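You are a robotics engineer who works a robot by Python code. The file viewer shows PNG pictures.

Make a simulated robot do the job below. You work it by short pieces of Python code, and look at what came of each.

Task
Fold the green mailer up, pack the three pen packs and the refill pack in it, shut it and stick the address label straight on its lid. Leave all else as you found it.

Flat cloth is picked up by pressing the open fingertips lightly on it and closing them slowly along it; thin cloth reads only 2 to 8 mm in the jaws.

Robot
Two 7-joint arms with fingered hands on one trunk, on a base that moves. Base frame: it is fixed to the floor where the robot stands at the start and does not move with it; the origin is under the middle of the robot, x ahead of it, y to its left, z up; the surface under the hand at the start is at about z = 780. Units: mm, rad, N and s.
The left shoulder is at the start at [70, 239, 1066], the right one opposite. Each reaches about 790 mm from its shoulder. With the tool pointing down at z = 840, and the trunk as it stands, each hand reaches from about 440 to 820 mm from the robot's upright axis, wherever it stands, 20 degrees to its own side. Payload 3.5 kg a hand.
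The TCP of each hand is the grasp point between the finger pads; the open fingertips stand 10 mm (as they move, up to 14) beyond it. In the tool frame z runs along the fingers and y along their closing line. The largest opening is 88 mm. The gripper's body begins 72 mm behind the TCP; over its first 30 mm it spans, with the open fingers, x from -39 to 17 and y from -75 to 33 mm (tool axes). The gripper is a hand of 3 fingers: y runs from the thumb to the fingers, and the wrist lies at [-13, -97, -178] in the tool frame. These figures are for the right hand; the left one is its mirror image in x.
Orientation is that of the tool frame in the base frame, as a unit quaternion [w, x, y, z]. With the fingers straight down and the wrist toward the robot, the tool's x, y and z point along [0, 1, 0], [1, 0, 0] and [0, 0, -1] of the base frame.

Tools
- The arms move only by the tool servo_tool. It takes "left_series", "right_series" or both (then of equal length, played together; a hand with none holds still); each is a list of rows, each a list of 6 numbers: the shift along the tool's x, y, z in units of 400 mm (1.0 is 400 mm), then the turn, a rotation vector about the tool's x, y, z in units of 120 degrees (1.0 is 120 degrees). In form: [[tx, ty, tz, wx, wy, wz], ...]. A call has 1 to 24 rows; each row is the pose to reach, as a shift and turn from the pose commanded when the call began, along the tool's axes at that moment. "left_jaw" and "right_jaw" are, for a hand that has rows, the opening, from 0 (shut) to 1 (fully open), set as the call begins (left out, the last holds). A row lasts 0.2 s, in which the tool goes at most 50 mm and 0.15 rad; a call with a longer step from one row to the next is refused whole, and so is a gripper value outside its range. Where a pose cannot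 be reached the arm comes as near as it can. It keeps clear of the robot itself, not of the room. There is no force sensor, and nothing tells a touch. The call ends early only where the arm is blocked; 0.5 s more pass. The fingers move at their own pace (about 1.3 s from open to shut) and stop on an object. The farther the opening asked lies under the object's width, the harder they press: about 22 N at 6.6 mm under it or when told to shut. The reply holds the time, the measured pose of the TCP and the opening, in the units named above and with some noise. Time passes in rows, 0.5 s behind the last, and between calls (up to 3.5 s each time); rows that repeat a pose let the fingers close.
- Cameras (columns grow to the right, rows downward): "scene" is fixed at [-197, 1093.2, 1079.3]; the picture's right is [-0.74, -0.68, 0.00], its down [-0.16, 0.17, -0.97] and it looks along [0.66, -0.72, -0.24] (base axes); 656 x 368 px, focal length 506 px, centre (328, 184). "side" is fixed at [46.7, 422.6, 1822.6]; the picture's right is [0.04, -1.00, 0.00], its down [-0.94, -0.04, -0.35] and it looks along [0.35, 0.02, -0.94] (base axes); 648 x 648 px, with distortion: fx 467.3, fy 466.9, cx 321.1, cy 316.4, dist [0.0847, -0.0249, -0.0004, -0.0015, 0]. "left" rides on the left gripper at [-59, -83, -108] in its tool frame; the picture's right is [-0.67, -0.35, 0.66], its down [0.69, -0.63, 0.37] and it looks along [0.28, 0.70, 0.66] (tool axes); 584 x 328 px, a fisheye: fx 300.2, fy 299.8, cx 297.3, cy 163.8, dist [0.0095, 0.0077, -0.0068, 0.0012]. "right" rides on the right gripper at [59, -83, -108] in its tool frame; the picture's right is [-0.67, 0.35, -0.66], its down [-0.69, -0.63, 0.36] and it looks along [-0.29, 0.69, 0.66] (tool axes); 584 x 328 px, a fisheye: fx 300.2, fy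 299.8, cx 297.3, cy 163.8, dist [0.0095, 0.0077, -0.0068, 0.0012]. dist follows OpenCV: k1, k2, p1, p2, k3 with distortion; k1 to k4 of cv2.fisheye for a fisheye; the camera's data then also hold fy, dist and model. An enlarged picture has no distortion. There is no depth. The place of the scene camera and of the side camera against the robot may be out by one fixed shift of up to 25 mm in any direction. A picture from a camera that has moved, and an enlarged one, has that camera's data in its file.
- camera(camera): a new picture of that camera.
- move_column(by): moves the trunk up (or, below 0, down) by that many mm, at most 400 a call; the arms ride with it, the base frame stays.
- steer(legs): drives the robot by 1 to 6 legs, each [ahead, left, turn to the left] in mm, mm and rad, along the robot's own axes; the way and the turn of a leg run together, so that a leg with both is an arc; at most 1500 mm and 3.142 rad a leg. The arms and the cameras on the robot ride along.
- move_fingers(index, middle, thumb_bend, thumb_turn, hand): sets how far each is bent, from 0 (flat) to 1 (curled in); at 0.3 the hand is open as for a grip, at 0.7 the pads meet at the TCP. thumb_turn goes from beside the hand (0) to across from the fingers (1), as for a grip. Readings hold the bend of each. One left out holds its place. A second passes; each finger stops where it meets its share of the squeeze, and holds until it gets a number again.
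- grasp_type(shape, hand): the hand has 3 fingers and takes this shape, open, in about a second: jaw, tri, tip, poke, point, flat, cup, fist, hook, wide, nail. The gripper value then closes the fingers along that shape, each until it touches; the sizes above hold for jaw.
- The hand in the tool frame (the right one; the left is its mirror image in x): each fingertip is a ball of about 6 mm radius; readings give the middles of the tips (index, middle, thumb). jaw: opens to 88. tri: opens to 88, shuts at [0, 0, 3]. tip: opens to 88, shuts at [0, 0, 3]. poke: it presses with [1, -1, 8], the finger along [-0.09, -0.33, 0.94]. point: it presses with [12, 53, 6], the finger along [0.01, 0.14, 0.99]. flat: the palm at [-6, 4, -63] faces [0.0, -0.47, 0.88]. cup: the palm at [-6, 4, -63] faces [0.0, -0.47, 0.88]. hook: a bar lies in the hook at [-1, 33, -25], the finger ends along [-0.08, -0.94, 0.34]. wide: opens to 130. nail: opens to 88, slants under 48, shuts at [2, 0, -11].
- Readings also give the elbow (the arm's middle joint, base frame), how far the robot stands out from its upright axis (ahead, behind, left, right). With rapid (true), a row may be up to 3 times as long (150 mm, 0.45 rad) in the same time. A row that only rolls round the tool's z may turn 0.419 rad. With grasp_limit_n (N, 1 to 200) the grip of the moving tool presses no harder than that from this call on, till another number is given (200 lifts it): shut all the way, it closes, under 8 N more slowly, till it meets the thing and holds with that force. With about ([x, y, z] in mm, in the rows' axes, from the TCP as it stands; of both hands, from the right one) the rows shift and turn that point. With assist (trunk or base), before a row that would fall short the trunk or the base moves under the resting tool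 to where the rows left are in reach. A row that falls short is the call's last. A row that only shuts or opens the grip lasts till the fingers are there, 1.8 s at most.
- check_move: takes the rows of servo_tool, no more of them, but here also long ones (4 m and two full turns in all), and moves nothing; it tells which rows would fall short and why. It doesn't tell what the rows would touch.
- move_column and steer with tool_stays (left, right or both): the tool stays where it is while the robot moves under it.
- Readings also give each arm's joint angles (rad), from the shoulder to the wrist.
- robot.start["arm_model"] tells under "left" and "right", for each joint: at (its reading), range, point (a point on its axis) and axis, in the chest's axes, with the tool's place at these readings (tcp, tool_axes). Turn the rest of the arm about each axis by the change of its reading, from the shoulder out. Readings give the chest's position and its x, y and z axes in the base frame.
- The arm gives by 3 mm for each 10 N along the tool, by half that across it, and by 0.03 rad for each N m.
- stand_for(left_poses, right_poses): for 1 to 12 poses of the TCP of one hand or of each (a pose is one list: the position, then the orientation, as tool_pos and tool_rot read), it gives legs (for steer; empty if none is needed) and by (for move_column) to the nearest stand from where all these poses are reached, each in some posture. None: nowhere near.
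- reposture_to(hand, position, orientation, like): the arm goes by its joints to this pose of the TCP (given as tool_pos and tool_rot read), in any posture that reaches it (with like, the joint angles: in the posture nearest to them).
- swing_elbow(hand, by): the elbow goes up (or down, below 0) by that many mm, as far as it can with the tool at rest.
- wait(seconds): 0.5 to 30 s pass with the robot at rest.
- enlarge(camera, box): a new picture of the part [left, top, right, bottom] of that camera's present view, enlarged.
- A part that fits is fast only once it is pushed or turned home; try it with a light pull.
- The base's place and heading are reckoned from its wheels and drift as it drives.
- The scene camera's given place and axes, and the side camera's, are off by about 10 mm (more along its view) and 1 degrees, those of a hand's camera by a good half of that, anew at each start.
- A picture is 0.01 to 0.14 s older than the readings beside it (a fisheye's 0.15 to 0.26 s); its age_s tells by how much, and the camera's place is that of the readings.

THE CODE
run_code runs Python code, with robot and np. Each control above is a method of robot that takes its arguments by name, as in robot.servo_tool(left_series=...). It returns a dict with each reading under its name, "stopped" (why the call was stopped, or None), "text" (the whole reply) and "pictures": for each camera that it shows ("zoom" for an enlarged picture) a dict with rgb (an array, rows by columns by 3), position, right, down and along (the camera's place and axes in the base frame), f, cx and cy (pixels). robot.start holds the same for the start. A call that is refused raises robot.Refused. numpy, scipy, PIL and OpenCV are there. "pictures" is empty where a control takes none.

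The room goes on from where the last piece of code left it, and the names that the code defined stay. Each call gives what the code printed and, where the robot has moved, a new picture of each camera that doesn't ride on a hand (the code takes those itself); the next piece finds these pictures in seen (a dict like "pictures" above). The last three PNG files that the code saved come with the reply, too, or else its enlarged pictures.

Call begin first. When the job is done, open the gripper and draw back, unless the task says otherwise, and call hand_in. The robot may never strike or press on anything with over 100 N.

Request:
begin()

```text
The code runs in /workdir/runs/start0.
time: 0.0
left_tool_pos: [329.4, 472.6, 1051.9]
left_tool_rot: [-0.001, 0.707, 0.707, -0.001]
left_finger_gap: 87.7
left_shape: jaw
left_bend: [0.3, 0.3, 0.3, 0.97]
left_fingertips: [[-4.9, 48.8, 2.7], [8.4, 50.0, 2.6], [0.4, -49.6, 0.5]]
left_joint angles: [-0.7, 1.356, 1.534, 2.129, 2.299, -1.799, 0.827]
left_elbow: [-10.0, 532.4, 1078.2]
right_tool_pos: [471.9, 4.2, 992.1]
right_tool_rot: [0.0, 0.707, 0.707, -0.001]
right_finger_gap: 87.5
right_shape: jaw
right_bend: [0.3, 0.3, 0.3, 0.97]
right_fingertips: [[4.9, 48.6, 2.2], [-9.8, 50.6, 2.8], [0.3, -50.3, 0.9]]
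right_joint angles: [2.571, 0.752, -1.892, 2.037, -1.993, 1.293, -1.682]
right_elbow: [316.5, -262.8, 1298.2]
trunk travel left (down, up): [-150.0, 305.0]
robot x, y, heading: [-2.6, 3.1, 0.0]
stands out: [534.0, 234.0, 597.0, 330.0]
chest position: [46.4, 1.6, 1068.0]
chest axes: [[0.9697, -0.0004, -0.2443], [0.0, 1.0, -0.0017], [0.2443, 0.0016, 0.9697]]
at 0 s; pictures: scene, side
```

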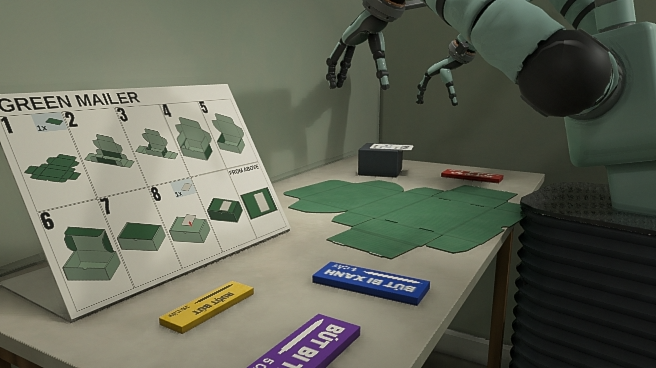

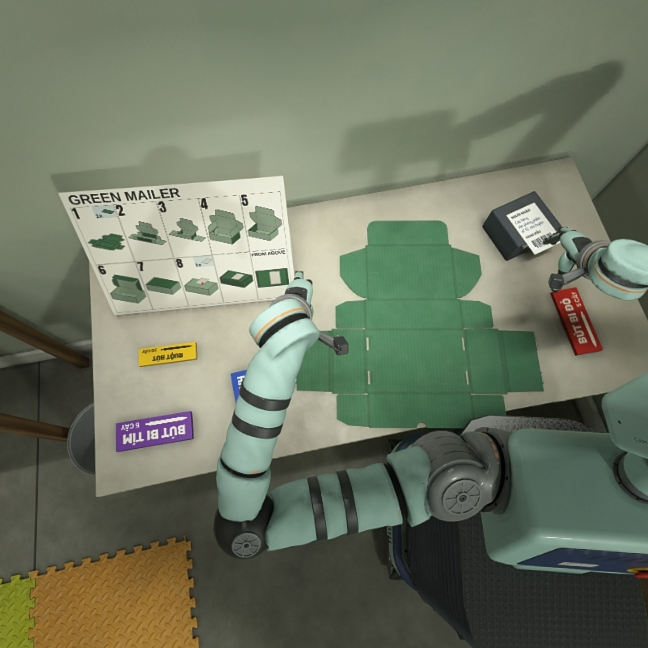

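```python
import json
print(robot.start.keys())
print(robot.start['arm_model'])
from PIL import Image
def save(p,name,scale=1):
    im=Image.fromarray(np.asarray(p['rgb']).astype('uint8'))
    if scale!=1: im=im.resize((int(im.width*scale),int(im.height*scale)),Image.LANCZOS)
    im.save(name)
r=robot.enlarge(camera='scene',box=[0,80,300,330]); print(r['text']); save(r['pictures']['zoom'],'a.png')
r=robot.enlarge(camera='side',box=[55,165,305,325]); save(r['pictures']['zoom'],'b.png')
r=robot.enlarge(camera='side',box=[280,190,560,450]); save(r['pictures']['zoom'],'c.png')
print({k:v for k,v in r['pictures']['zoom'].items() if k!='rgb'}, r['pictures']['zoom']['rgb'].shape)
```

```text
dict_keys(['stopped', 'text', 'time', 'left_tool_pos', 'left_tool_rot', 'left_finger_gap', 'left_shape', 'left_bend', 'left_fingertips', 'left_joint angles', 'left_elbow', 'right_tool_pos', 'right_tool_rot', 'right_finger_gap', 'right_shape', 'right_bend', 'right_fingertips', 'right_joint angles', 'right_elbow', 'trunk travel left (down, up)', 'robot x, y, heading', 'stands out', 'chest position', 'chest axes', 'pictures', 'arm_model'])
{'left': {'at': [-0.70023, 1.35682, 1.53484, 2.12913, 2.29842, -1.79909, 0.82764], 'range': [[-1.15192, 2.96706], [-0.40143, 2.56563], [-2.56563, 2.56563], [0.03491, 2.51327], [-2.86234, 2.86234], [-2.86234, 2.86234], [-3.00197, 3.00197]], 'point': [[36.9, 171.2, 1.0], [24.0, 237.2, 5.5], [-4.6, 322.4, -3.6], [-54.5, 529.3, -3.0], [7.6, 532.5, 70.1], [136.8, 481.3, 206.0], [179.7, 481.4, 171.6]], 'axis': [[0.0012, -0.9549, -0.2971], [0.7663, 0.1917, -0.6132], [0.3169, -0.9431, 0.1011], [0.7457, 0.1818, -0.641], [-0.665, 0.2635, -0.6989], [-0.7891, -0.5855, -0.1856], [-0.7798, -0.0018, 0.6261]], 'slides': [False, False, False, False, False, False, False], 'tcp':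 [274.5, 469.0, 57.4], 'tool_axes': [[-0.0002, 1.0, 0.0026], [0.9693, -0.0005, 0.246], [0.246, 0.0026, -0.9693]]}, 'right': {'at': [2.57017, 0.75241, -1.89141, 2.0375, -1.99317, 1.29242, -1.6818], 'range': [[-1.15192, 2.96706], [-0.40143, 2.56563], [-2.56563, 2.56563], [0.03491, 2.51327], [-2.86234, 2.86234], [-2.86234, 2.86234], [-3.00197, 3.00197]], 'point': [[37.0, -174.8, 0.4], [47.7, -231.4, 35.4], [91.5, -249.0, 112.4], [207.7, -265.1, 289.9], [246.6, -179.9, 269.3], [289.2, -12.0, 181.0], [332.1, -12.0, 146.6]], 'axis': [[-0.0004, -0.9558, 0.294], [0.8425, -0.1587, -0.5148], [0.4843, -0.1952, 0.8528], [-0.7252, 0.4557, 0.5162], [0.2192, 0.8635, -0.4543], [-0.1485, 0.0993, -0.9839], [0.7799, 0.001, -0.626]], 'slides': [False, False, False, False, False, False, False], 'tcp': [426.9, 1.0, 32.5], 'tool_axes': [[0.0013, 1.0, 0.0032], [0.9692, -0.0021, 0.2461], [0.2461, 0.0028, -0.9692]]}}
1.47 times; it has an f, cx and cy of its own
{'position': array([  46.7,  422.6, 1822.6]), 'right': array([ 0.0444, -0.999 ,  0.    ]), 'down': array([-0.9371, -0.0416, -0.3466]), 'along': array([ 0.3463,  0.0154, -0.938 ]), 'f': 1097.9, 'cx': 96.3, 'cy': 315.5, 'age_s': 0.036} (648, 648, 3)
at 0 s; pictures: a.png, b.png, c.png
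```

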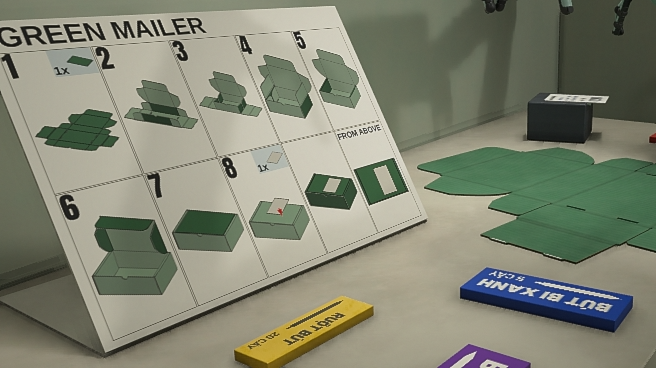

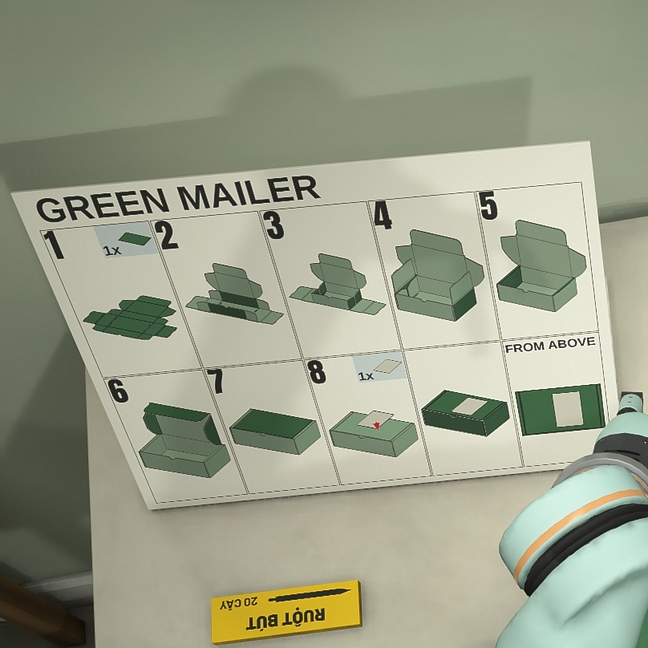

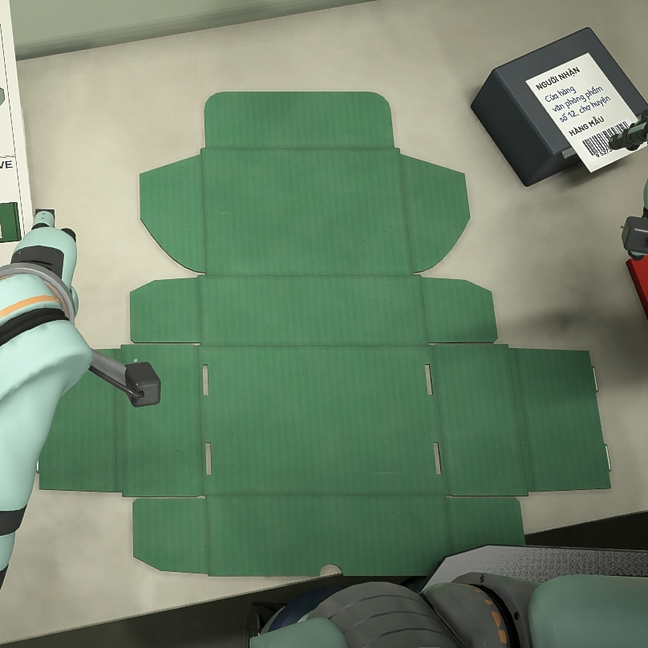

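```python
r=robot.enlarge(camera='side',box=[120,195,205,270]); save(r['pictures']['zoom'],'a.png')
r=robot.enlarge(camera='side',box=[200,185,295,265]); save(r['pictures']['zoom'],'b.png')
r=robot.enlarge(camera='side',box=[95,245,195,315]); save(r['pictures']['zoom'],'c.png')
```

```text
at 0 s; pictures: a.png, b.png, c.png
```

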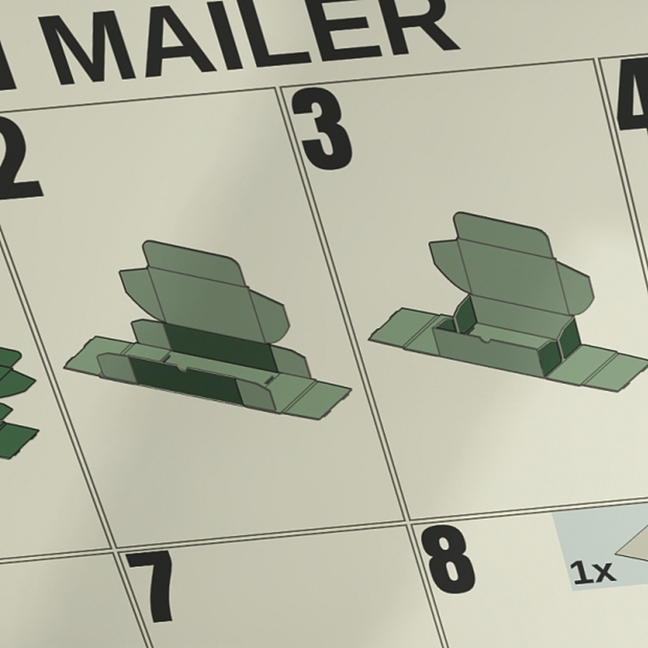

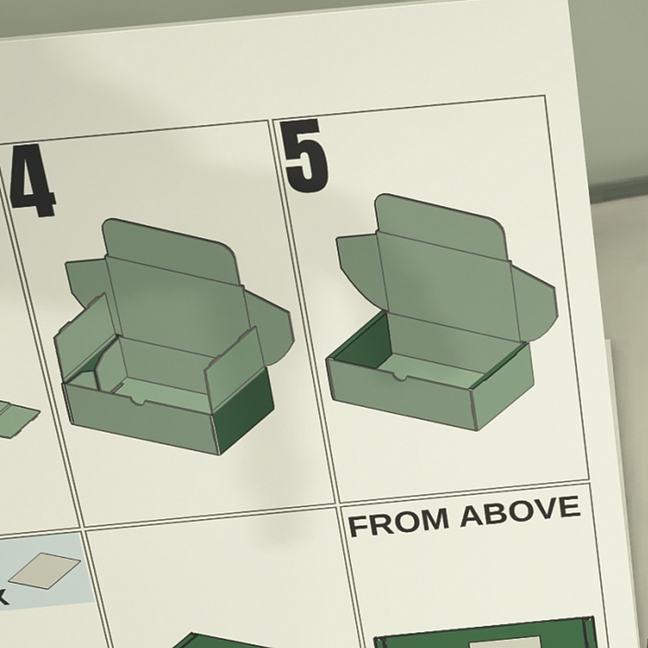

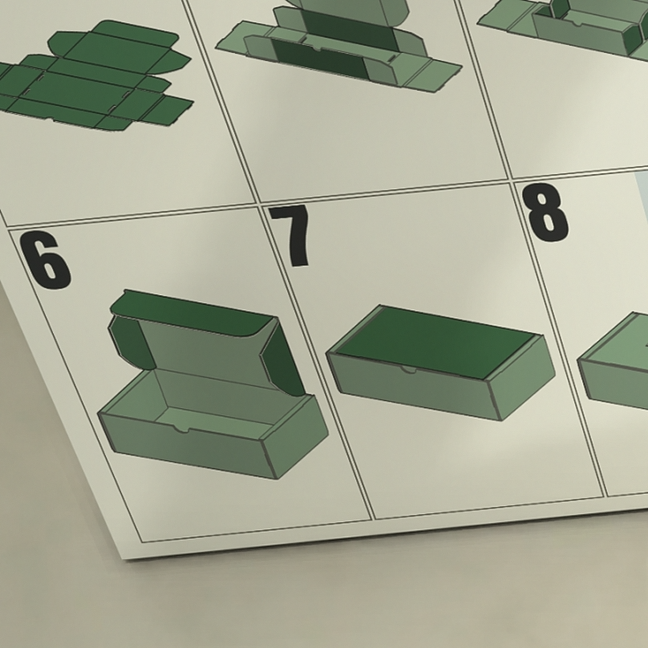

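```python
r=robot.enlarge(camera='side',box=[180,240,295,315]); save(r['pictures']['zoom'],'a.png')
r=robot.enlarge(camera='scene',box=[75,110,195,180]); save(r['pictures']['zoom'],'b.png',1.5)
r=robot.enlarge(camera='scene',box=[155,100,275,170]); save(r['pictures']['zoom'],'c.png',1.5)
```

```text
at 0 s; pictures: a.png, b.png, c.png
```

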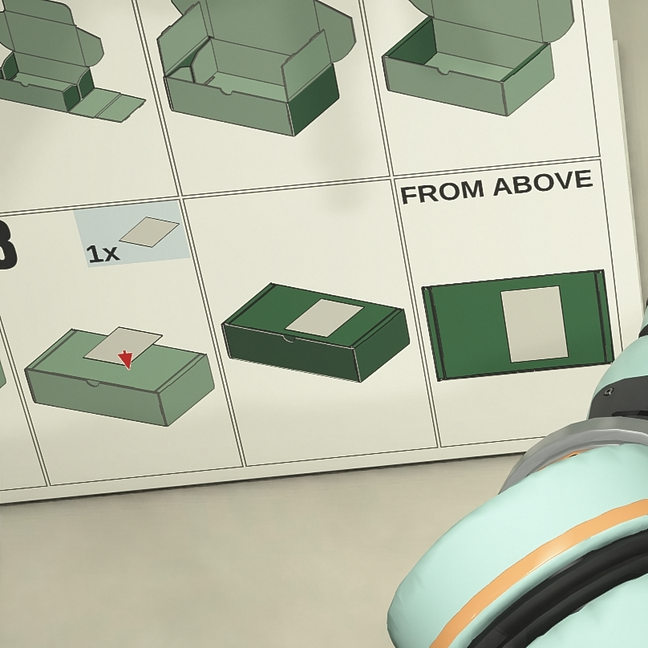

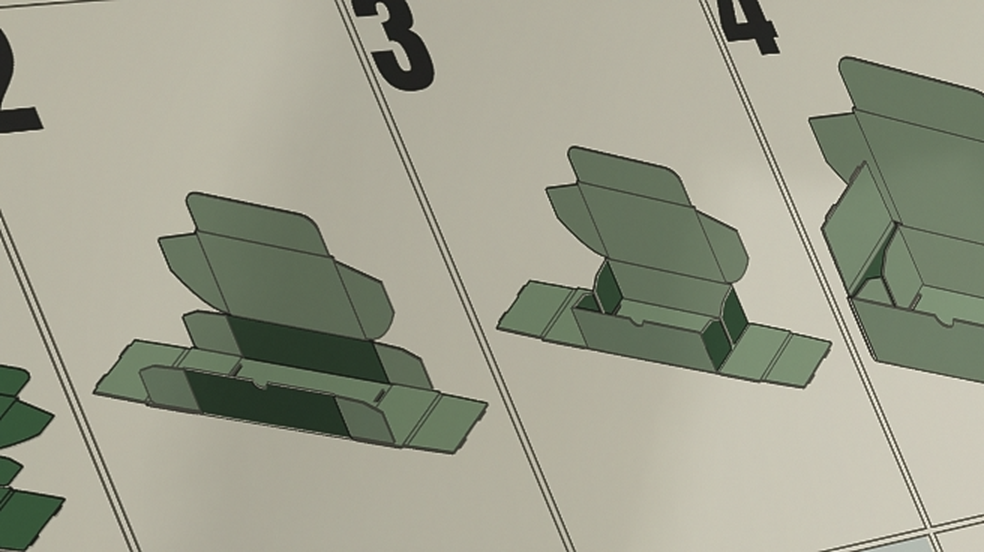

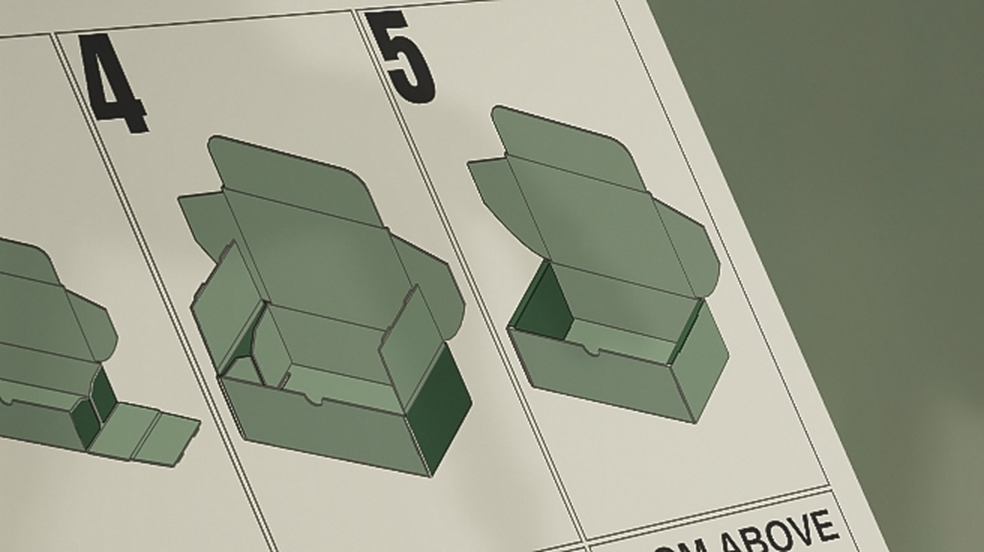

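```python
import time,cv2
from scipy.spatial.transform import Rotation as Rot, Slerp
np.set_printoptions(precision=1,suppress=True,linewidth=160)
def ray(p,u,v):
    if 'dist' in p and p.get('dist') is not None:
        K=np.array([[p['f'],0,p['cx']],[0,p.get('fy',p['f']),p['cy']],[0,0,1.]])
        pt=np.array([[[u,v]]],float)
        if 'fish' in str(p.get('model')):
            x,y=cv2.fisheye.undistortPoints(pt,K,np.array(p['dist'],float))[0,0]
        else:
            x,y=cv2.undistortPoints(pt,K,np.array(p['dist'],float))[0,0]
    else:
        x=(u-p['cx'])/p['f'];y=(v-p['cy'])/p['f']
    d=x*np.array(p['right'])+y*np.array(p['down'])+np.array(p['along'])
    return np.array(p['position'],float),d/np.linalg.norm(d)
def bp(p,u,v,z=780):
    o,d=ray(p,u,v); return o+d*(z-o[2])/d[2]
def proj(p,P):
    P=np.atleast_2d(np.array(P,float))-np.array(p['position'])
    C=np.stack([P@np.array(p['right']),P@np.array(p['down']),P@np.array(p['along'])],1)
    K=np.array([[p['f'],0,p['cx']],[0,p.get('fy',p['f']),p['cy']],[0,0,1.]])
    if p.get('dist') is not None:
        if 'fish' in str(p.get('model')):
            uv,_=cv2.fisheye.projectPoints(C[None],np.zeros(3),np.zeros(3),K,np.array(p['dist'],float)); return uv[0]
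        uv,_=cv2.projectPoints(C,np.zeros(3),np.zeros(3),K,np.array(p['dist'],float)); return uv[:,0]
    return np.stack([C[:,0]/C[:,2]*p['f']+p['cx'],C[:,1]/C[:,2]*p['f']+p['cy']],1)
def tri(*obs):
    A=np.zeros((3,3));b=np.zeros(3);rs=[]
    for p,u,v in obs:
        o,d=ray(p,u,v);M=np.eye(3)-np.outer(d,d);A+=M;b+=M@o;rs.append((o,M))
    X=np.linalg.solve(A,b);return X,[round(float(np.linalg.norm(M@(X-o))),1) for o,M in rs]
def cam(c): return robot.camera(camera=c)['pictures'][c]
def zoom(c,box): return robot.enlarge(camera=c,box=list(box))['pictures']['zoom']
def ortho(p,x0,x1,y0,y1,z=780,s=2,grid=50):
    xs=np.arange(x1,x0,-1/s);ys=np.arange(y1,y0,-1/s)
    X,Y=np.meshgrid(xs,ys,indexing='ij')
    P=np.stack([X.ravel(),Y.ravel(),np.full(X.size,z)],1)
    uv=proj(p,P).reshape(X.shape+(2,)).astype('float32')
    im=cv2.remap(np.ascontiguousarray(p['rgb']).astype('uint8'),uv[...,0],uv[...,1],cv2.INTER_CUBIC)
    if grid:
        for x in range(int(np.ceil(x0/grid))*grid,int(x1),grid):
            r=int((x1-x)*s);cv2.line(im,(0,r),(12,r),(255,0,0),1);cv2.putText(im,str(x),(14,r+4),0,.4,(255,0,0),1)
            for y in range(int(np.ceil(y0/grid))*grid,int(y1),grid):
                c=int((y1-y)*s);cv2.drawMarker(im,(c,r),(255,0,0),0,5,1)
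        for y in range(int(np.ceil(y0/grid))*grid,int(y1),grid):
            c=int((y1-y)*s);cv2.line(im,(c,0),(c,12),(255,0,0),1);cv2.putText(im,str(y),(c-12,24),0,.4,(255,0,0),1)
    return im
def sv(im,name): Image.fromarray(im).save(name)
S0=cam('side');C0=cam('scene');L0=cam('left');R0=cam('right')
print({k:v for k,v in L0.items() if k!='rgb'})
ZS0=zoom('side',[280,190,560,450])
sv(ortho(ZS0,130,750,-120,520,s=1.6),'a.png')
save(L0,'b.png',1.6);save(R0,'c.png',1.6)
```

```text
{'position': array([ 246. ,  414.3, 1160.1]), 'right': array([-0.3, -0.7, -0.7]), 'down': array([-0.6,  0.7, -0.4]), 'along': array([ 0.7,  0.3, -0.7]), 'f': 300.2, 'cx': 297.3, 'cy': 163.8, 'fy': 299.8, 'dist': array([ 0.,  0., -0.,  0.]), 'model': 'fisheye', 'age_s': 0.243}
at 0 s; pictures: a.png, b.png, c.png
```

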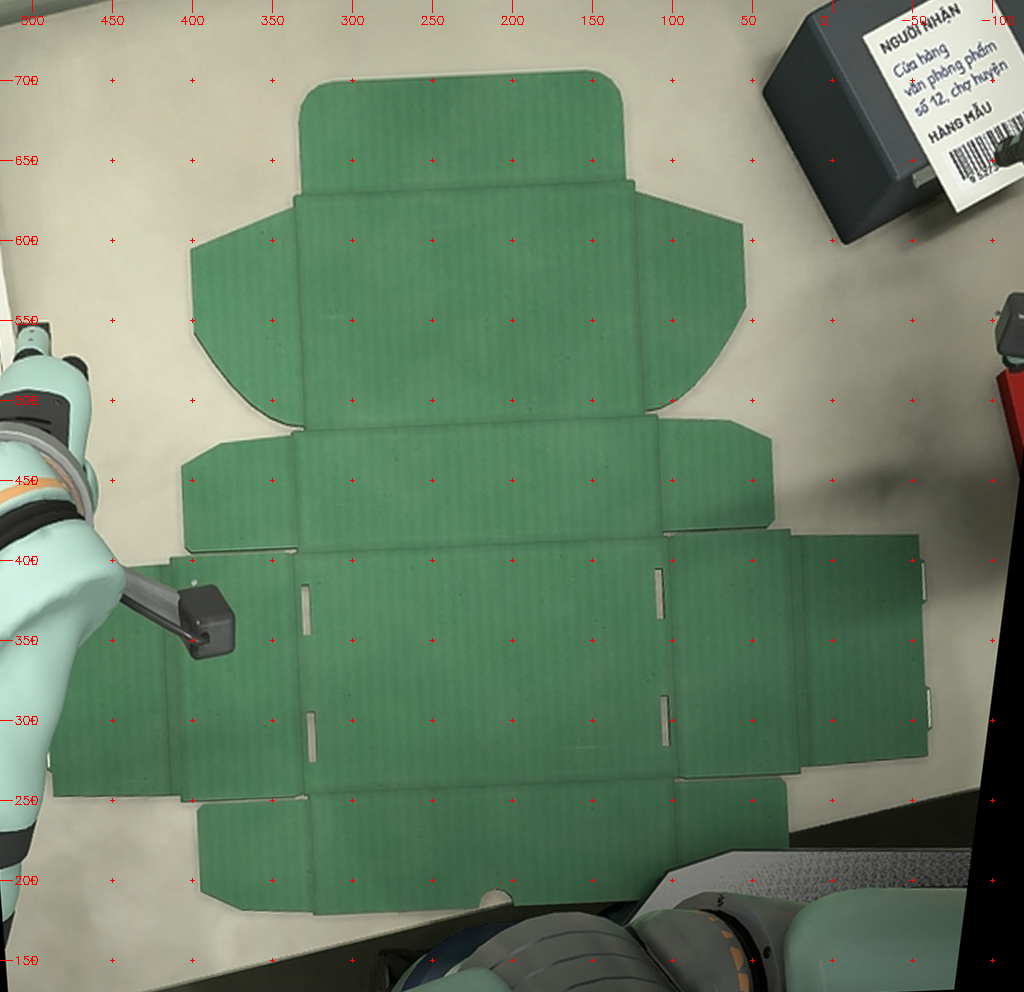

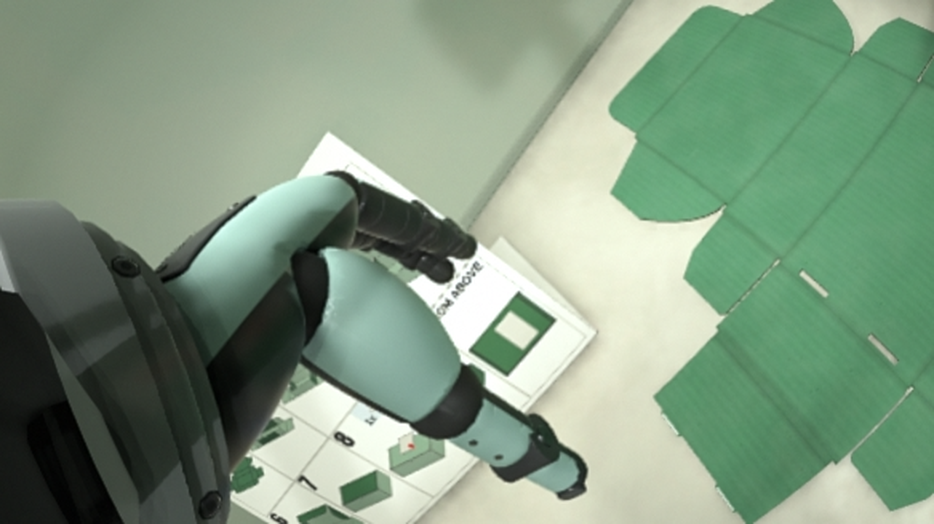

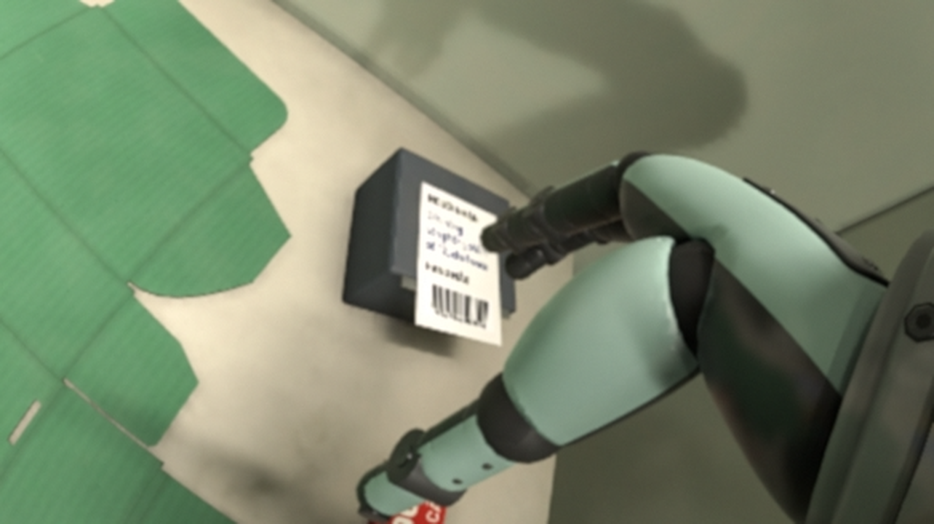

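```python
z1=zoom('scene',[275,170,400,240]);save(z1,'a.png',1.6)
z2=zoom('scene',[315,200,440,270]);save(z2,'b.png',1.6)
z3=zoom('scene',[410,175,535,255]);save(z3,'c.png',1.6)
```

```text
at 0 s; pictures: a.png, b.png, c.png
```

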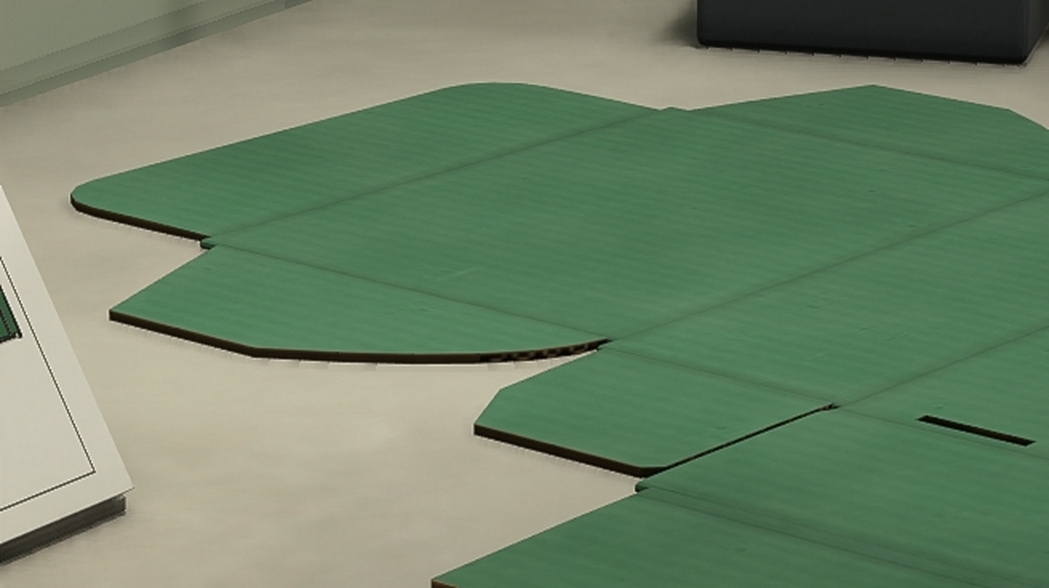

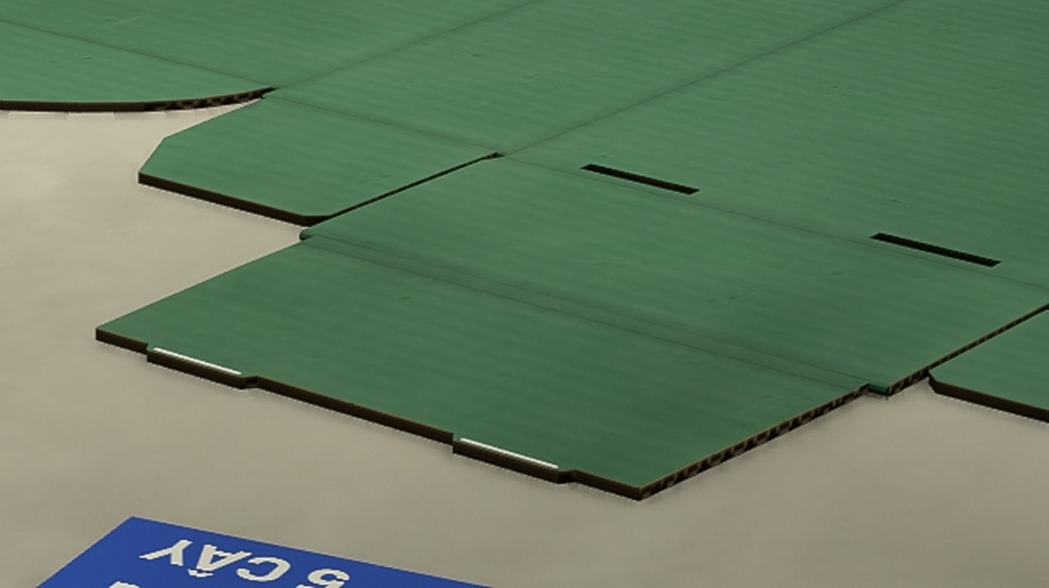

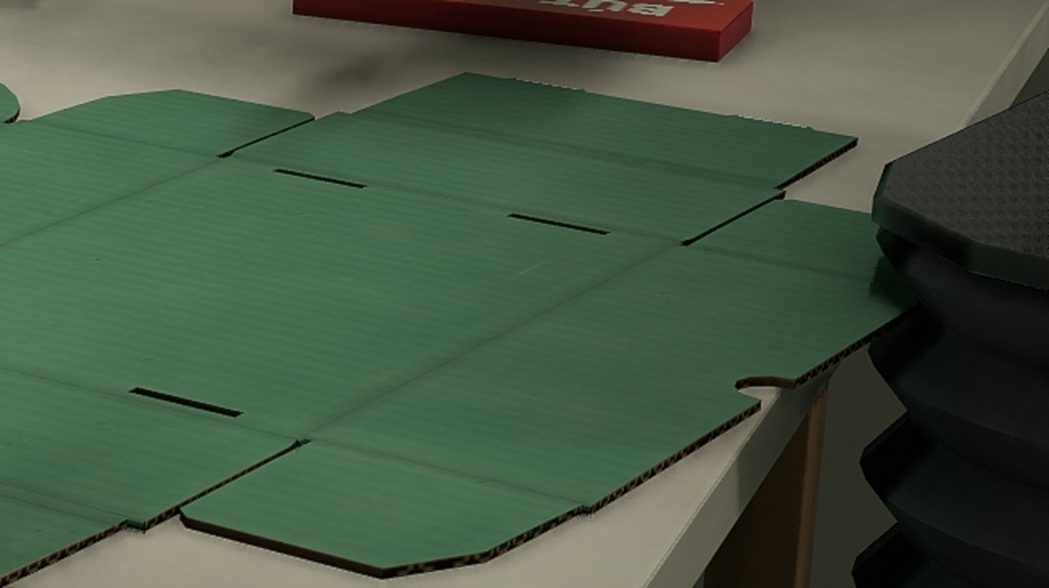

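```python
sv(ortho(S0,-200,900,-400,1000,s=0.85,grid=100),'a.png')
z=zoom('side',[470,175,648,365]);save(z,'b.png',1.3)
z=zoom('side',[95,320,275,470]);save(z,'c.png',1.3)
print(robot.start['text'])
```

```text
time: 0.0
left_tool_pos: [329.4, 472.6, 1051.9]
left_tool_rot: [-0.001, 0.707, 0.707, -0.001]
left_finger_gap: 87.7
left_shape: jaw
left_bend: [0.3, 0.3, 0.3, 0.97]
left_fingertips: [[-4.9, 48.8, 2.7], [8.4, 50.0, 2.6], [0.4, -49.6, 0.5]]
left_joint angles: [-0.7, 1.356, 1.534, 2.129, 2.299, -1.799, 0.827]
left_elbow: [-10.0, 532.4, 1078.2]
right_tool_pos: [471.9, 4.2, 992.1]
right_tool_rot: [0.0, 0.707, 0.707, -0.001]
right_finger_gap: 87.5
right_shape: jaw
right_bend: [0.3, 0.3, 0.3, 0.97]
right_fingertips: [[4.9, 48.6, 2.2], [-9.8, 50.6, 2.8], [0.3, -50.3, 0.9]]
right_joint angles: [2.571, 0.752, -1.892, 2.037, -1.993, 1.293, -1.682]
right_elbow: [316.5, -262.8, 1298.2]
trunk travel left (down, up): [-150.0, 305.0]
robot x, y, heading: [-2.6, 3.1, 0.0]
stands out: [534.0, 234.0, 597.0, 330.0]
chest position: [46.4, 1.6, 1068.0]
chest axes: [[0.9697, -0.0004, -0.2443], [0.0, 1.0, -0.0017], [0.2443, 0.0016, 0.9697]]
at 0 s; pictures: a.png, b.png, c.png
```

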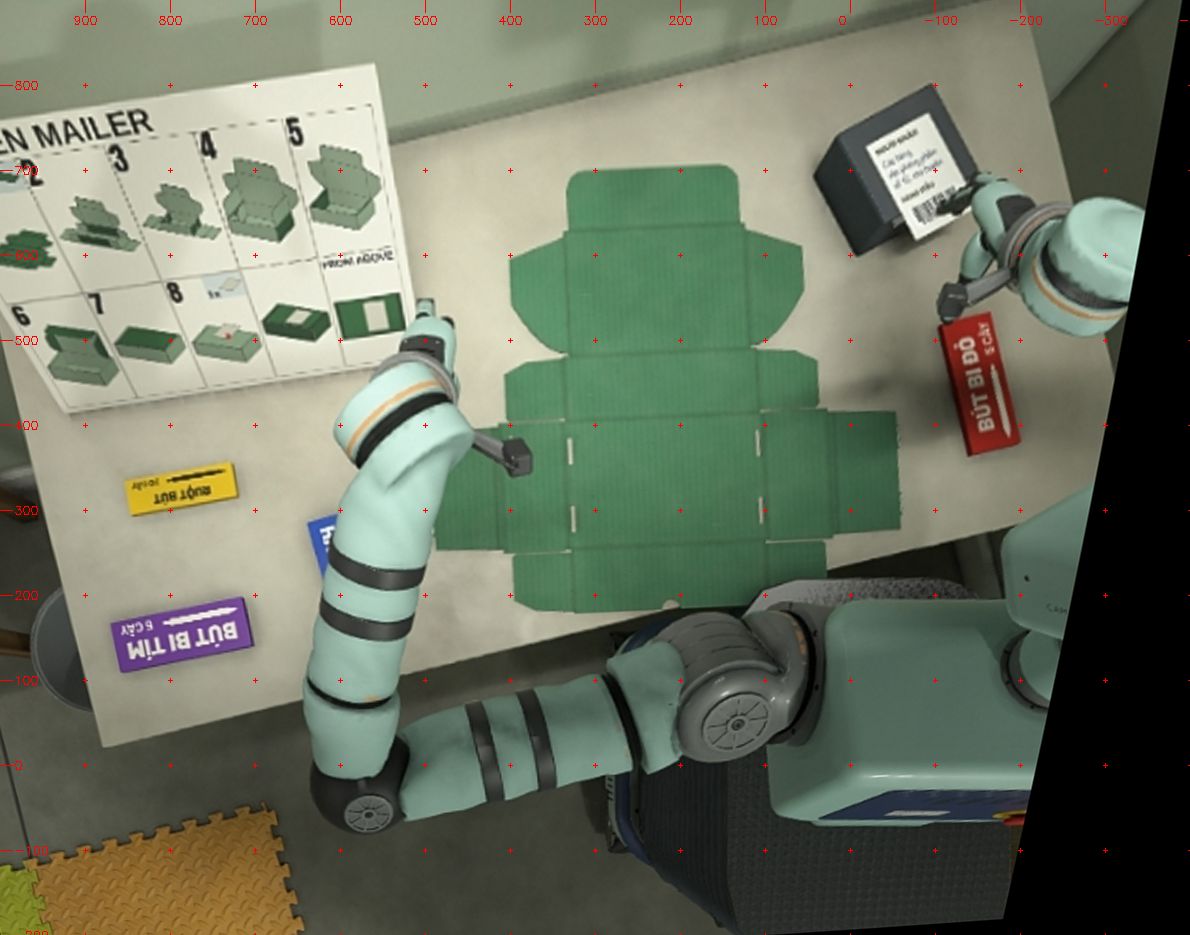

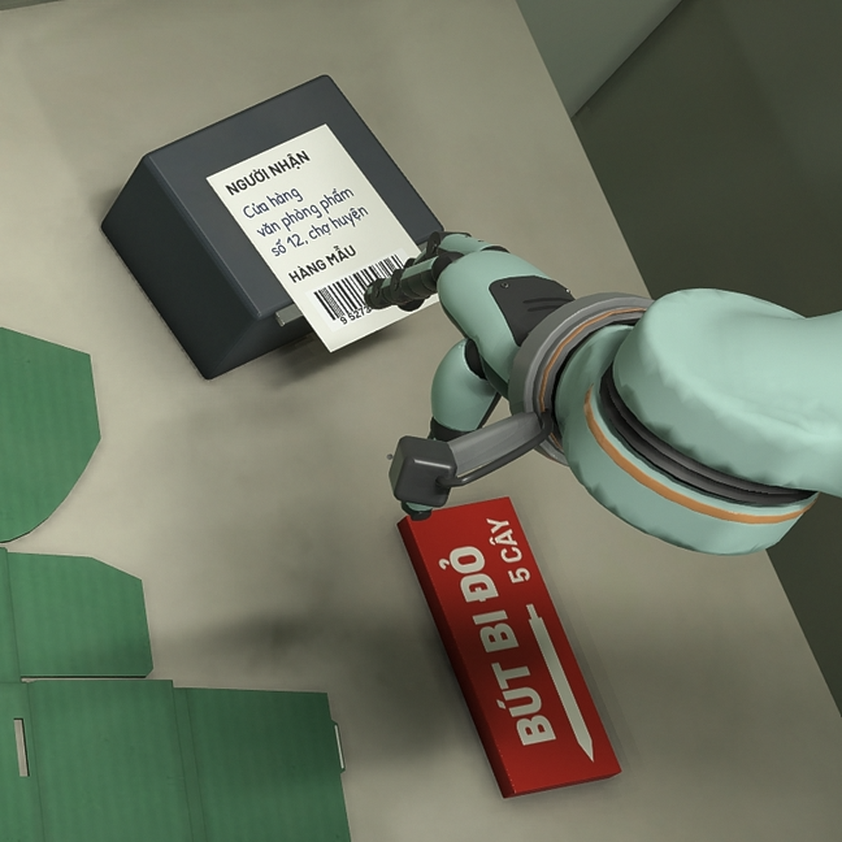

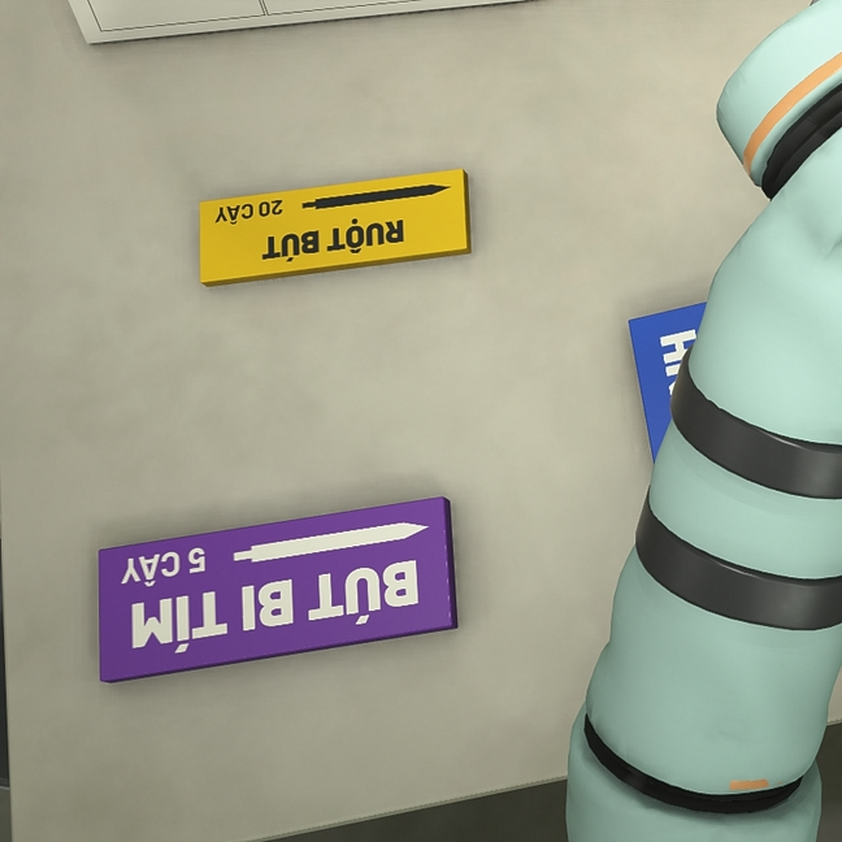

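```python
AM=robot.start['arm_model']
def q2R(q): return Rot.from_quat([q[1],q[2],q[3],q[0]]).as_matrix()
def R2q(R):
    q=Rot.from_matrix(R).as_quat(); return [float(q[3]),float(q[0]),float(q[1]),float(q[2])]
def rodr(a,t):
    K=np.array([[0,-a[2],a[1]],[a[2],0,-a[0]],[-a[1],a[0],0]]);return np.eye(3)+np.sin(t)*K+(1-np.cos(t))*K@K
MOD={}
for h in AM:
    m=AM[h];ax=np.array(m['axis']);ax/=np.linalg.norm(ax,axis=1)[:,None]
    U,_,V=np.linalg.svd(np.array(m['tool_axes']).T)
    MOD[h]=dict(at=np.array(m['at']),rng=np.array(m['range']),pt=np.array(m['point']),ax=ax,tcp=np.array(m['tcp']),R=U@V)
def fk(h,q,chest=None):
    m=MOD[h];R=np.eye(3);t=np.zeros(3);pts=[];axs=[]
    for i in range(7):
        pts.append(R@m['pt'][i]+t);axs.append(R@m['ax'][i])
        Ri=rodr(m['ax'][i],q[i]-m['at'][i]);ti=m['pt'][i]-Ri@m['pt'][i]
        t=R@ti+t;R=R@Ri
    p=R@m['tcp']+t;Rt=R@m['R'];pts=np.array(pts);axs=np.array(axs)
    if chest is not None:
        cp,cR=chest;p=cR@p+cp;Rt=cR@Rt;pts=pts@cR.T+cp;axs=axs@cR.T
    return p,Rt,pts,axs
def chest_of(r): return (np.array(r['chest position']),np.array(r['chest axes']).T)
def ik(h,p,R,q0,chest,it=80,mar=0.05):
    q=np.array(q0,float);rng=MOD[h]['rng']
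    for k in range(it):
        pc,Rc,pts,axs=fk(h,q,chest)
        e=np.r_[(p-pc)/300,Rot.from_matrix(R@Rc.T).as_rotvec()]
        if np.linalg.norm(e)<1e-3:break
        J=np.vstack([np.cross(axs,pc-pts).T/300,axs.T])
        act=np.ones(7,bool)
        for _ in range(3):
            Ja=J*act;dq=Ja.T@np.linalg.solve(Ja@Ja.T+0.003*np.eye(6),e)
            bad=((q<=rng[:,0]+mar+1e-6)&(dq<0))|((q>=rng[:,1]-mar-1e-6)&(dq>0))
            if not bad.any():break
            act&=~bad
        n=np.abs(dq).max()
        if n>0.4:dq*=0.4/n
        q=np.clip(q+dq,rng[:,0]+mar,rng[:,1]-mar)
    return q,np.linalg.norm(e)
st=robot.start
for h in ('left','right'):
    p,R,pts,axs=fk(h,st[h+'_joint angles'],chest_of(st));print(h,p,st[h+'_tool_pos']);print(pts)
    print('in tool',(pts-p)@R); print(np.round(axs@R,2).tolist())
    # joint axes nearest points
    for i in range(6):
        n=np.cross(axs[i],axs[i+1]);print(i,'gap',round(abs((pts[i+1]-pts[i])@n)/np.linalg.norm(n),1),'ang',round(np.degrees(np.arccos(axs[i]@axs[i+1]))))
```

```text
left [ 326.5  470.6 1055.5] [329.4, 472.6, 1051.9]
[[  82.4  172.8 1059.7]
 [  71.   238.8 1067.1]
 [  41.   324.  1065. ]
 [  -7.3  530.9 1077.3]
 [  70.8  534.3 1133. ]
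 [ 229.3  483.4 1233.3]
 [ 262.5  483.4 1189.4]]
in tool [[-298.  -243.8   -4.4]
 [-232.  -255.3  -11.8]
 [-146.8 -285.3   -9.9]
 [  60.  -333.8  -22.2]
 [  63.5 -255.6  -77.8]
 [  12.7  -96.9 -177.9]
 [  12.7  -63.8 -134. ]]
[[-0.96, -0.07, 0.29], [0.19, 0.59, 0.78], [-0.94, 0.33, -0.02], [0.18, 0.56, 0.81], [0.26, -0.82, 0.51], [-0.59, -0.81, -0.02], [-0.0, -0.6, -0.8]]
0 gap 20.0 ang 90
1 gap 0.0 ang 90
2 gap 28.8 ang 90
3 gap 28.8 ang 90
4 gap 0.1 ang 60
5 gap 0.0 ang 60
right [468.5   2.4 995.4] [471.9, 4.2, 992.1]
[[  82.4 -173.2 1059.6]
 [ 101.3 -229.8 1091.1]
 [ 162.5 -247.2 1155.1]
 [ 318.5 -263.  1299. ]
 [ 351.2 -177.8 1269.4]
 [ 371.1  -10.1 1173. ]
 [ 404.3  -10.2 1129.2]]
in tool [[-176.6 -385.4  -65.3]
 [-233.1 -366.3  -96.7]
 [-250.4 -304.8 -160.6]
 [-265.6 -148.5 -304.1]
 [-180.4 -116.  -274.3]
 [ -12.7  -96.9 -177.9]
 [ -12.8  -63.8 -134. ]]
[[-0.96, 0.07, -0.29], [-0.16, 0.69, 0.71], [-0.19, 0.68, -0.71], [0.46, -0.58, -0.68], [0.86, 0.1, 0.5], [0.1, -0.39, 0.92], [0.0, 0.6, 0.8]]
0 gap 19.9 ang 90
1 gap 0.0 ang 90
2 gap 28.8 ang 90
3 gap 28.9 ang 90
4 gap 0.0 ang 60
5 gap 0.1 ang 60
at 0 s; pictures: none, as the robot has not moved
```

```python
def RT(yaw=0,pitch=0,roll=0):
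    # fingers down, tool y ahead; pitch>0 tilts the fingers toward tool +y; roll about the heading; yaw about vertical (deg)
    R0=np.array([[0,1,0],[1,0,0],[0,0,-1.]]).T
    return Rot.from_euler('z',yaw,degrees=True).as_matrix()@Rot.from_euler('x',roll,degrees=True).as_matrix()@Rot.from_euler('y',-pitch,degrees=True).as_matrix()@R0
rs=np.random.RandomState(0)
def iks(h,p,R,chest,n=12):
    out=[]
    rng=MOD[h]['rng']
    for k in range(n):
        q0=rng[:,0]+(rng[:,1]-rng[:,0])*rs.uniform(.1,.9,7)
        q,e=ik(h,np.array(p,float),R,q0,chest,it=40)
        if e<5e-3: out.append(q)
    return out
c0=chest_of(st)
t0=time.time()
tests={'floor y0':([0,40,5],RT(0,0)),'floor yaw-90':([0,60,5],RT(-90,0)),'floor yaw-45':([0,60,5],RT(-45,0)),'side edge':([0,280,5],RT(-90,0)),'side edge p30':([0,280,5],RT(-90,30)),'side edge rev':([0,280,5],RT(90,0)),'front':([-150,60,0],RT(0,30)),'front down':([-150,60,0],RT(-45,0)),'ear back':([120,200,5],RT(-90,0)),'wing':([230,185,5],RT(-90,0)),'wing45':([230,185,5],RT(-45,0)),'lidtop':([80,60,290],RT(0,30)),'lidtop0':([80,60,290],RT(-45,0))}
for D in (450,520,590):
  for dz in (0,120):
    ch=(c0[0]+[0,0,dz],c0[1]);s=''
    for k,(p,R) in tests.items():
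        sol=iks('left',np.array(p)+[D,0,780],R,ch,n=6); s+=f'{k}:{len(sol)} '
    print(D,dz,s)
print(time.time()-t0)
```

```text
450 0 floor y0:2 floor yaw-90:6 floor yaw-45:4 side edge:3 side edge p30:5 side edge rev:3 front:0 front down:0 ear back:6 wing:0 wing45:5 lidtop:3 lidtop0:3 
450 120 floor y0:2 floor yaw-90:4 floor yaw-45:3 side edge:6 side edge p30:4 side edge rev:4 front:2 front down:4 ear back:5 wing:0 wing45:3 lidtop:4 lidtop0:3 
520 0 floor y0:2 floor yaw-90:3 floor yaw-45:4 side edge:5 side edge p30:5 side edge rev:2 front:3 front down:0 ear back:5 wing:0 wing45:0 lidtop:2 lidtop0:4 
520 120 floor y0:4 floor yaw-90:3 floor yaw-45:3 side edge:3 side edge p30:5 side edge rev:5 front:4 front down:3 ear back:0 wing:0 wing45:0 lidtop:5 lidtop0:3 
590 0 floor y0:2 floor yaw-90:4 floor yaw-45:6 side edge:5 side edge p30:5 side edge rev:5 front:5 front down:1 ear back:0 wing:0 wing45:0 lidtop:5 lidtop0:4 
590 120 floor y0:5 floor yaw-90:6 floor yaw-45:5 side edge:5 side edge p30:0 side edge rev:3 front:4 front down:2 ear back:0 wing:0 wing45:0 lidtop:1 lidtop0:3 
12.768073558807373
at 0 s; pictures: none, as the robot has not moved
```

```python
def show(r,keys=('stopped','time','robot x, y, heading','chest position','left_tool_pos','right_tool_pos','left_finger_gap','right_finger_gap')):
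    print({k:r.get(k) for k in keys})
r=robot.steer(legs=[[-145,0,0]]);show(r)
r=robot.steer(legs=[[0,195,0.0],[0,0,0.045]]);print(r['text'])
ST=r
```

```text
{'stopped': None, 'time': 1.2, 'robot x, y, heading': [-141.5, 1.3, -0.001], 'chest position': [-104.6, 2.9, 1067.6], 'left_tool_pos': [180.8, 471.9, 1052.3], 'right_tool_pos': [322.5, 4.3, 994.6], 'left_finger_gap': 87.7, 'right_finger_gap': 87.5}
time: 3.8
left_tool_pos: [164.2, 681.8, 1052.2]
left_tool_rot: [0.001, 0.691, 0.723, -0.003]
left_finger_gap: 87.7
left_shape: jaw
left_bend: [0.3, 0.3, 0.3, 0.97]
left_fingertips: [[-4.9, 48.8, 2.7], [8.4, 50.0, 2.6], [0.4, -49.6, 0.5]]
left_joint angles: [-0.7, 1.358, 1.532, 2.128, 2.299, -1.798, 0.826]
left_elbow: [-176.6, 719.3, 1077.7]
right_tool_pos: [326.6, 220.8, 992.7]
right_tool_rot: [0.0, 0.691, 0.723, -0.001]
right_finger_gap: 87.5
right_shape: jaw
right_bend: [0.3, 0.3, 0.3, 0.97]
right_fingertips: [[4.9, 48.6, 2.2], [-9.8, 50.6, 2.8], [0.3, -50.3, 0.9]]
right_joint angles: [2.569, 0.75, -1.892, 2.035, -1.991, 1.293, -1.684]
right_elbow: [189.0, -53.8, 1301.4]
trunk travel left (down, up): [-150.0, 305.0]
robot x, y, heading: [-145.0, 193.3, 0.049]
stands out: [535.0, 250.0, 597.0, 329.0]
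chest position: [-97.5, 198.9, 1067.3]
chest axes: [[0.9687, 0.0448, -0.2443], [-0.0467, 0.9989, -0.0022], [0.2439, 0.0136, 0.9697]]
at 4 s; pictures: scene, side
```

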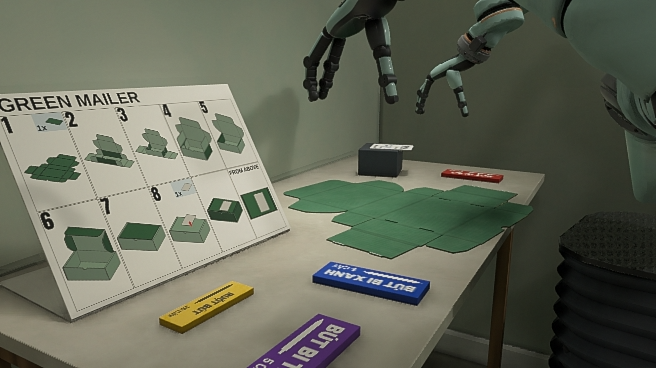

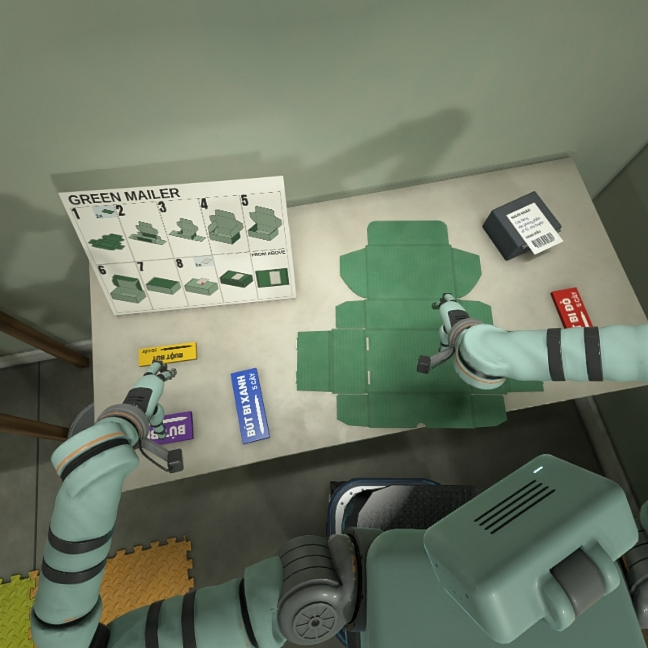

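```python
def tile(ims,n=2):
    ims=[np.asarray(i).astype('uint8') for i in ims]
    H=max(i.shape[0] for i in ims);W=max(i.shape[1] for i in ims)
    rows=(len(ims)+n-1)//n;out=np.zeros((H*rows,W*n,3),'uint8')
    for k,i in enumerate(ims): out[(k//n)*H:(k//n)*H+i.shape[0],(k%n)*W:(k%n)*W+i.shape[1]]=i
    return out
ims=[]
ims.append(zoom('scene',[255,10,445,117])['rgb'])
for sh in ('nail','poke','point','flat','hook'):
    r=robot.grasp_type(shape=sh,hand='left');print(sh,r['left_bend'],r['left_fingertips'],r['left_finger_gap'])
    ims.append(zoom('scene',[255,10,445,117])['rgb'])
sv(tile(ims),'a.png')
r=robot.grasp_type(shape='nail',hand='left')
ims=[]
for g in (0.55,0.35,0.15,0.0):
    r=robot.servo_tool(left_series=[[0]*6]*3,left_jaw=g);print(g,r['left_bend'],r['left_fingertips'],r['left_finger_gap'],r['left_tool_pos'])
    ims.append(zoom('scene',[290,45,410,112])['rgb'])
sv(tile(ims),'b.png')
```

```text
nail [0.31, 0.9, 0.3, 0.97] [[0.2, 47.5, 1.8], [7.9, -1.4, -35.5], [0.4, -49.6, 0.5]] 86.0
poke [0.66, 0.91, 1.0, 0.93] [[-1.1, 5.3, 3.8], [7.9, -3.0, -36.7], [-10.6, 1.9, -33.2]] 0.4
point [0.28, 0.96, 0.94, 0.59] [[-12.4, 54.0, -0.8], [7.4, -7.3, -42.7], [-15.4, 28.2, -22.4]] 0.4
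flat [0.04, 0.03, 0.33, 0.14] [[-10.2, 77.8, -17.4], [9.3, 85.9, -12.5], [-35.2, 46.0, -39.0]] 80.6
hook [0.56, 0.48, 0.78, 0.16] [[-6.1, 28.8, -12.2], [9.0, 33.9, -6.2], [-40.1, 42.1, -36.1]] 39.8
0.55 [0.54, 0.93, 0.38, 1.0] [[0.4, 29.6, -10.2], [8.5, -3.2, -40.1], [-0.2, -30.6, -11.6]] 49.1 [161.7, 680.2, 1054.2]
0.35 [0.66, 0.93, 0.47, 1.0] [[-0.2, 22.0, -10.2], [6.7, -3.3, -40.5], [-1.2, -22.0, -10.7]] 29.9 [161.8, 680.3, 1054.1]
0.15 [0.73, 0.93, 0.5, 1.0] [[-2.4, 11.4, -11.0], [7.5, -3.9, -40.5], [-1.5, -12.4, -12.0]] 13.0 [161.8, 680.3, 1054.1]
0.0 [0.76, 0.97, 0.55, 1.0] [[-2.6, 2.1, -11.1], [7.4, -3.8, -44.3], [-1.9, -5.5, -12.1]] 0.2 [161.8, 680.3, 1054.1]
at 18 s; pictures: scene, side, a.png, b.png
```

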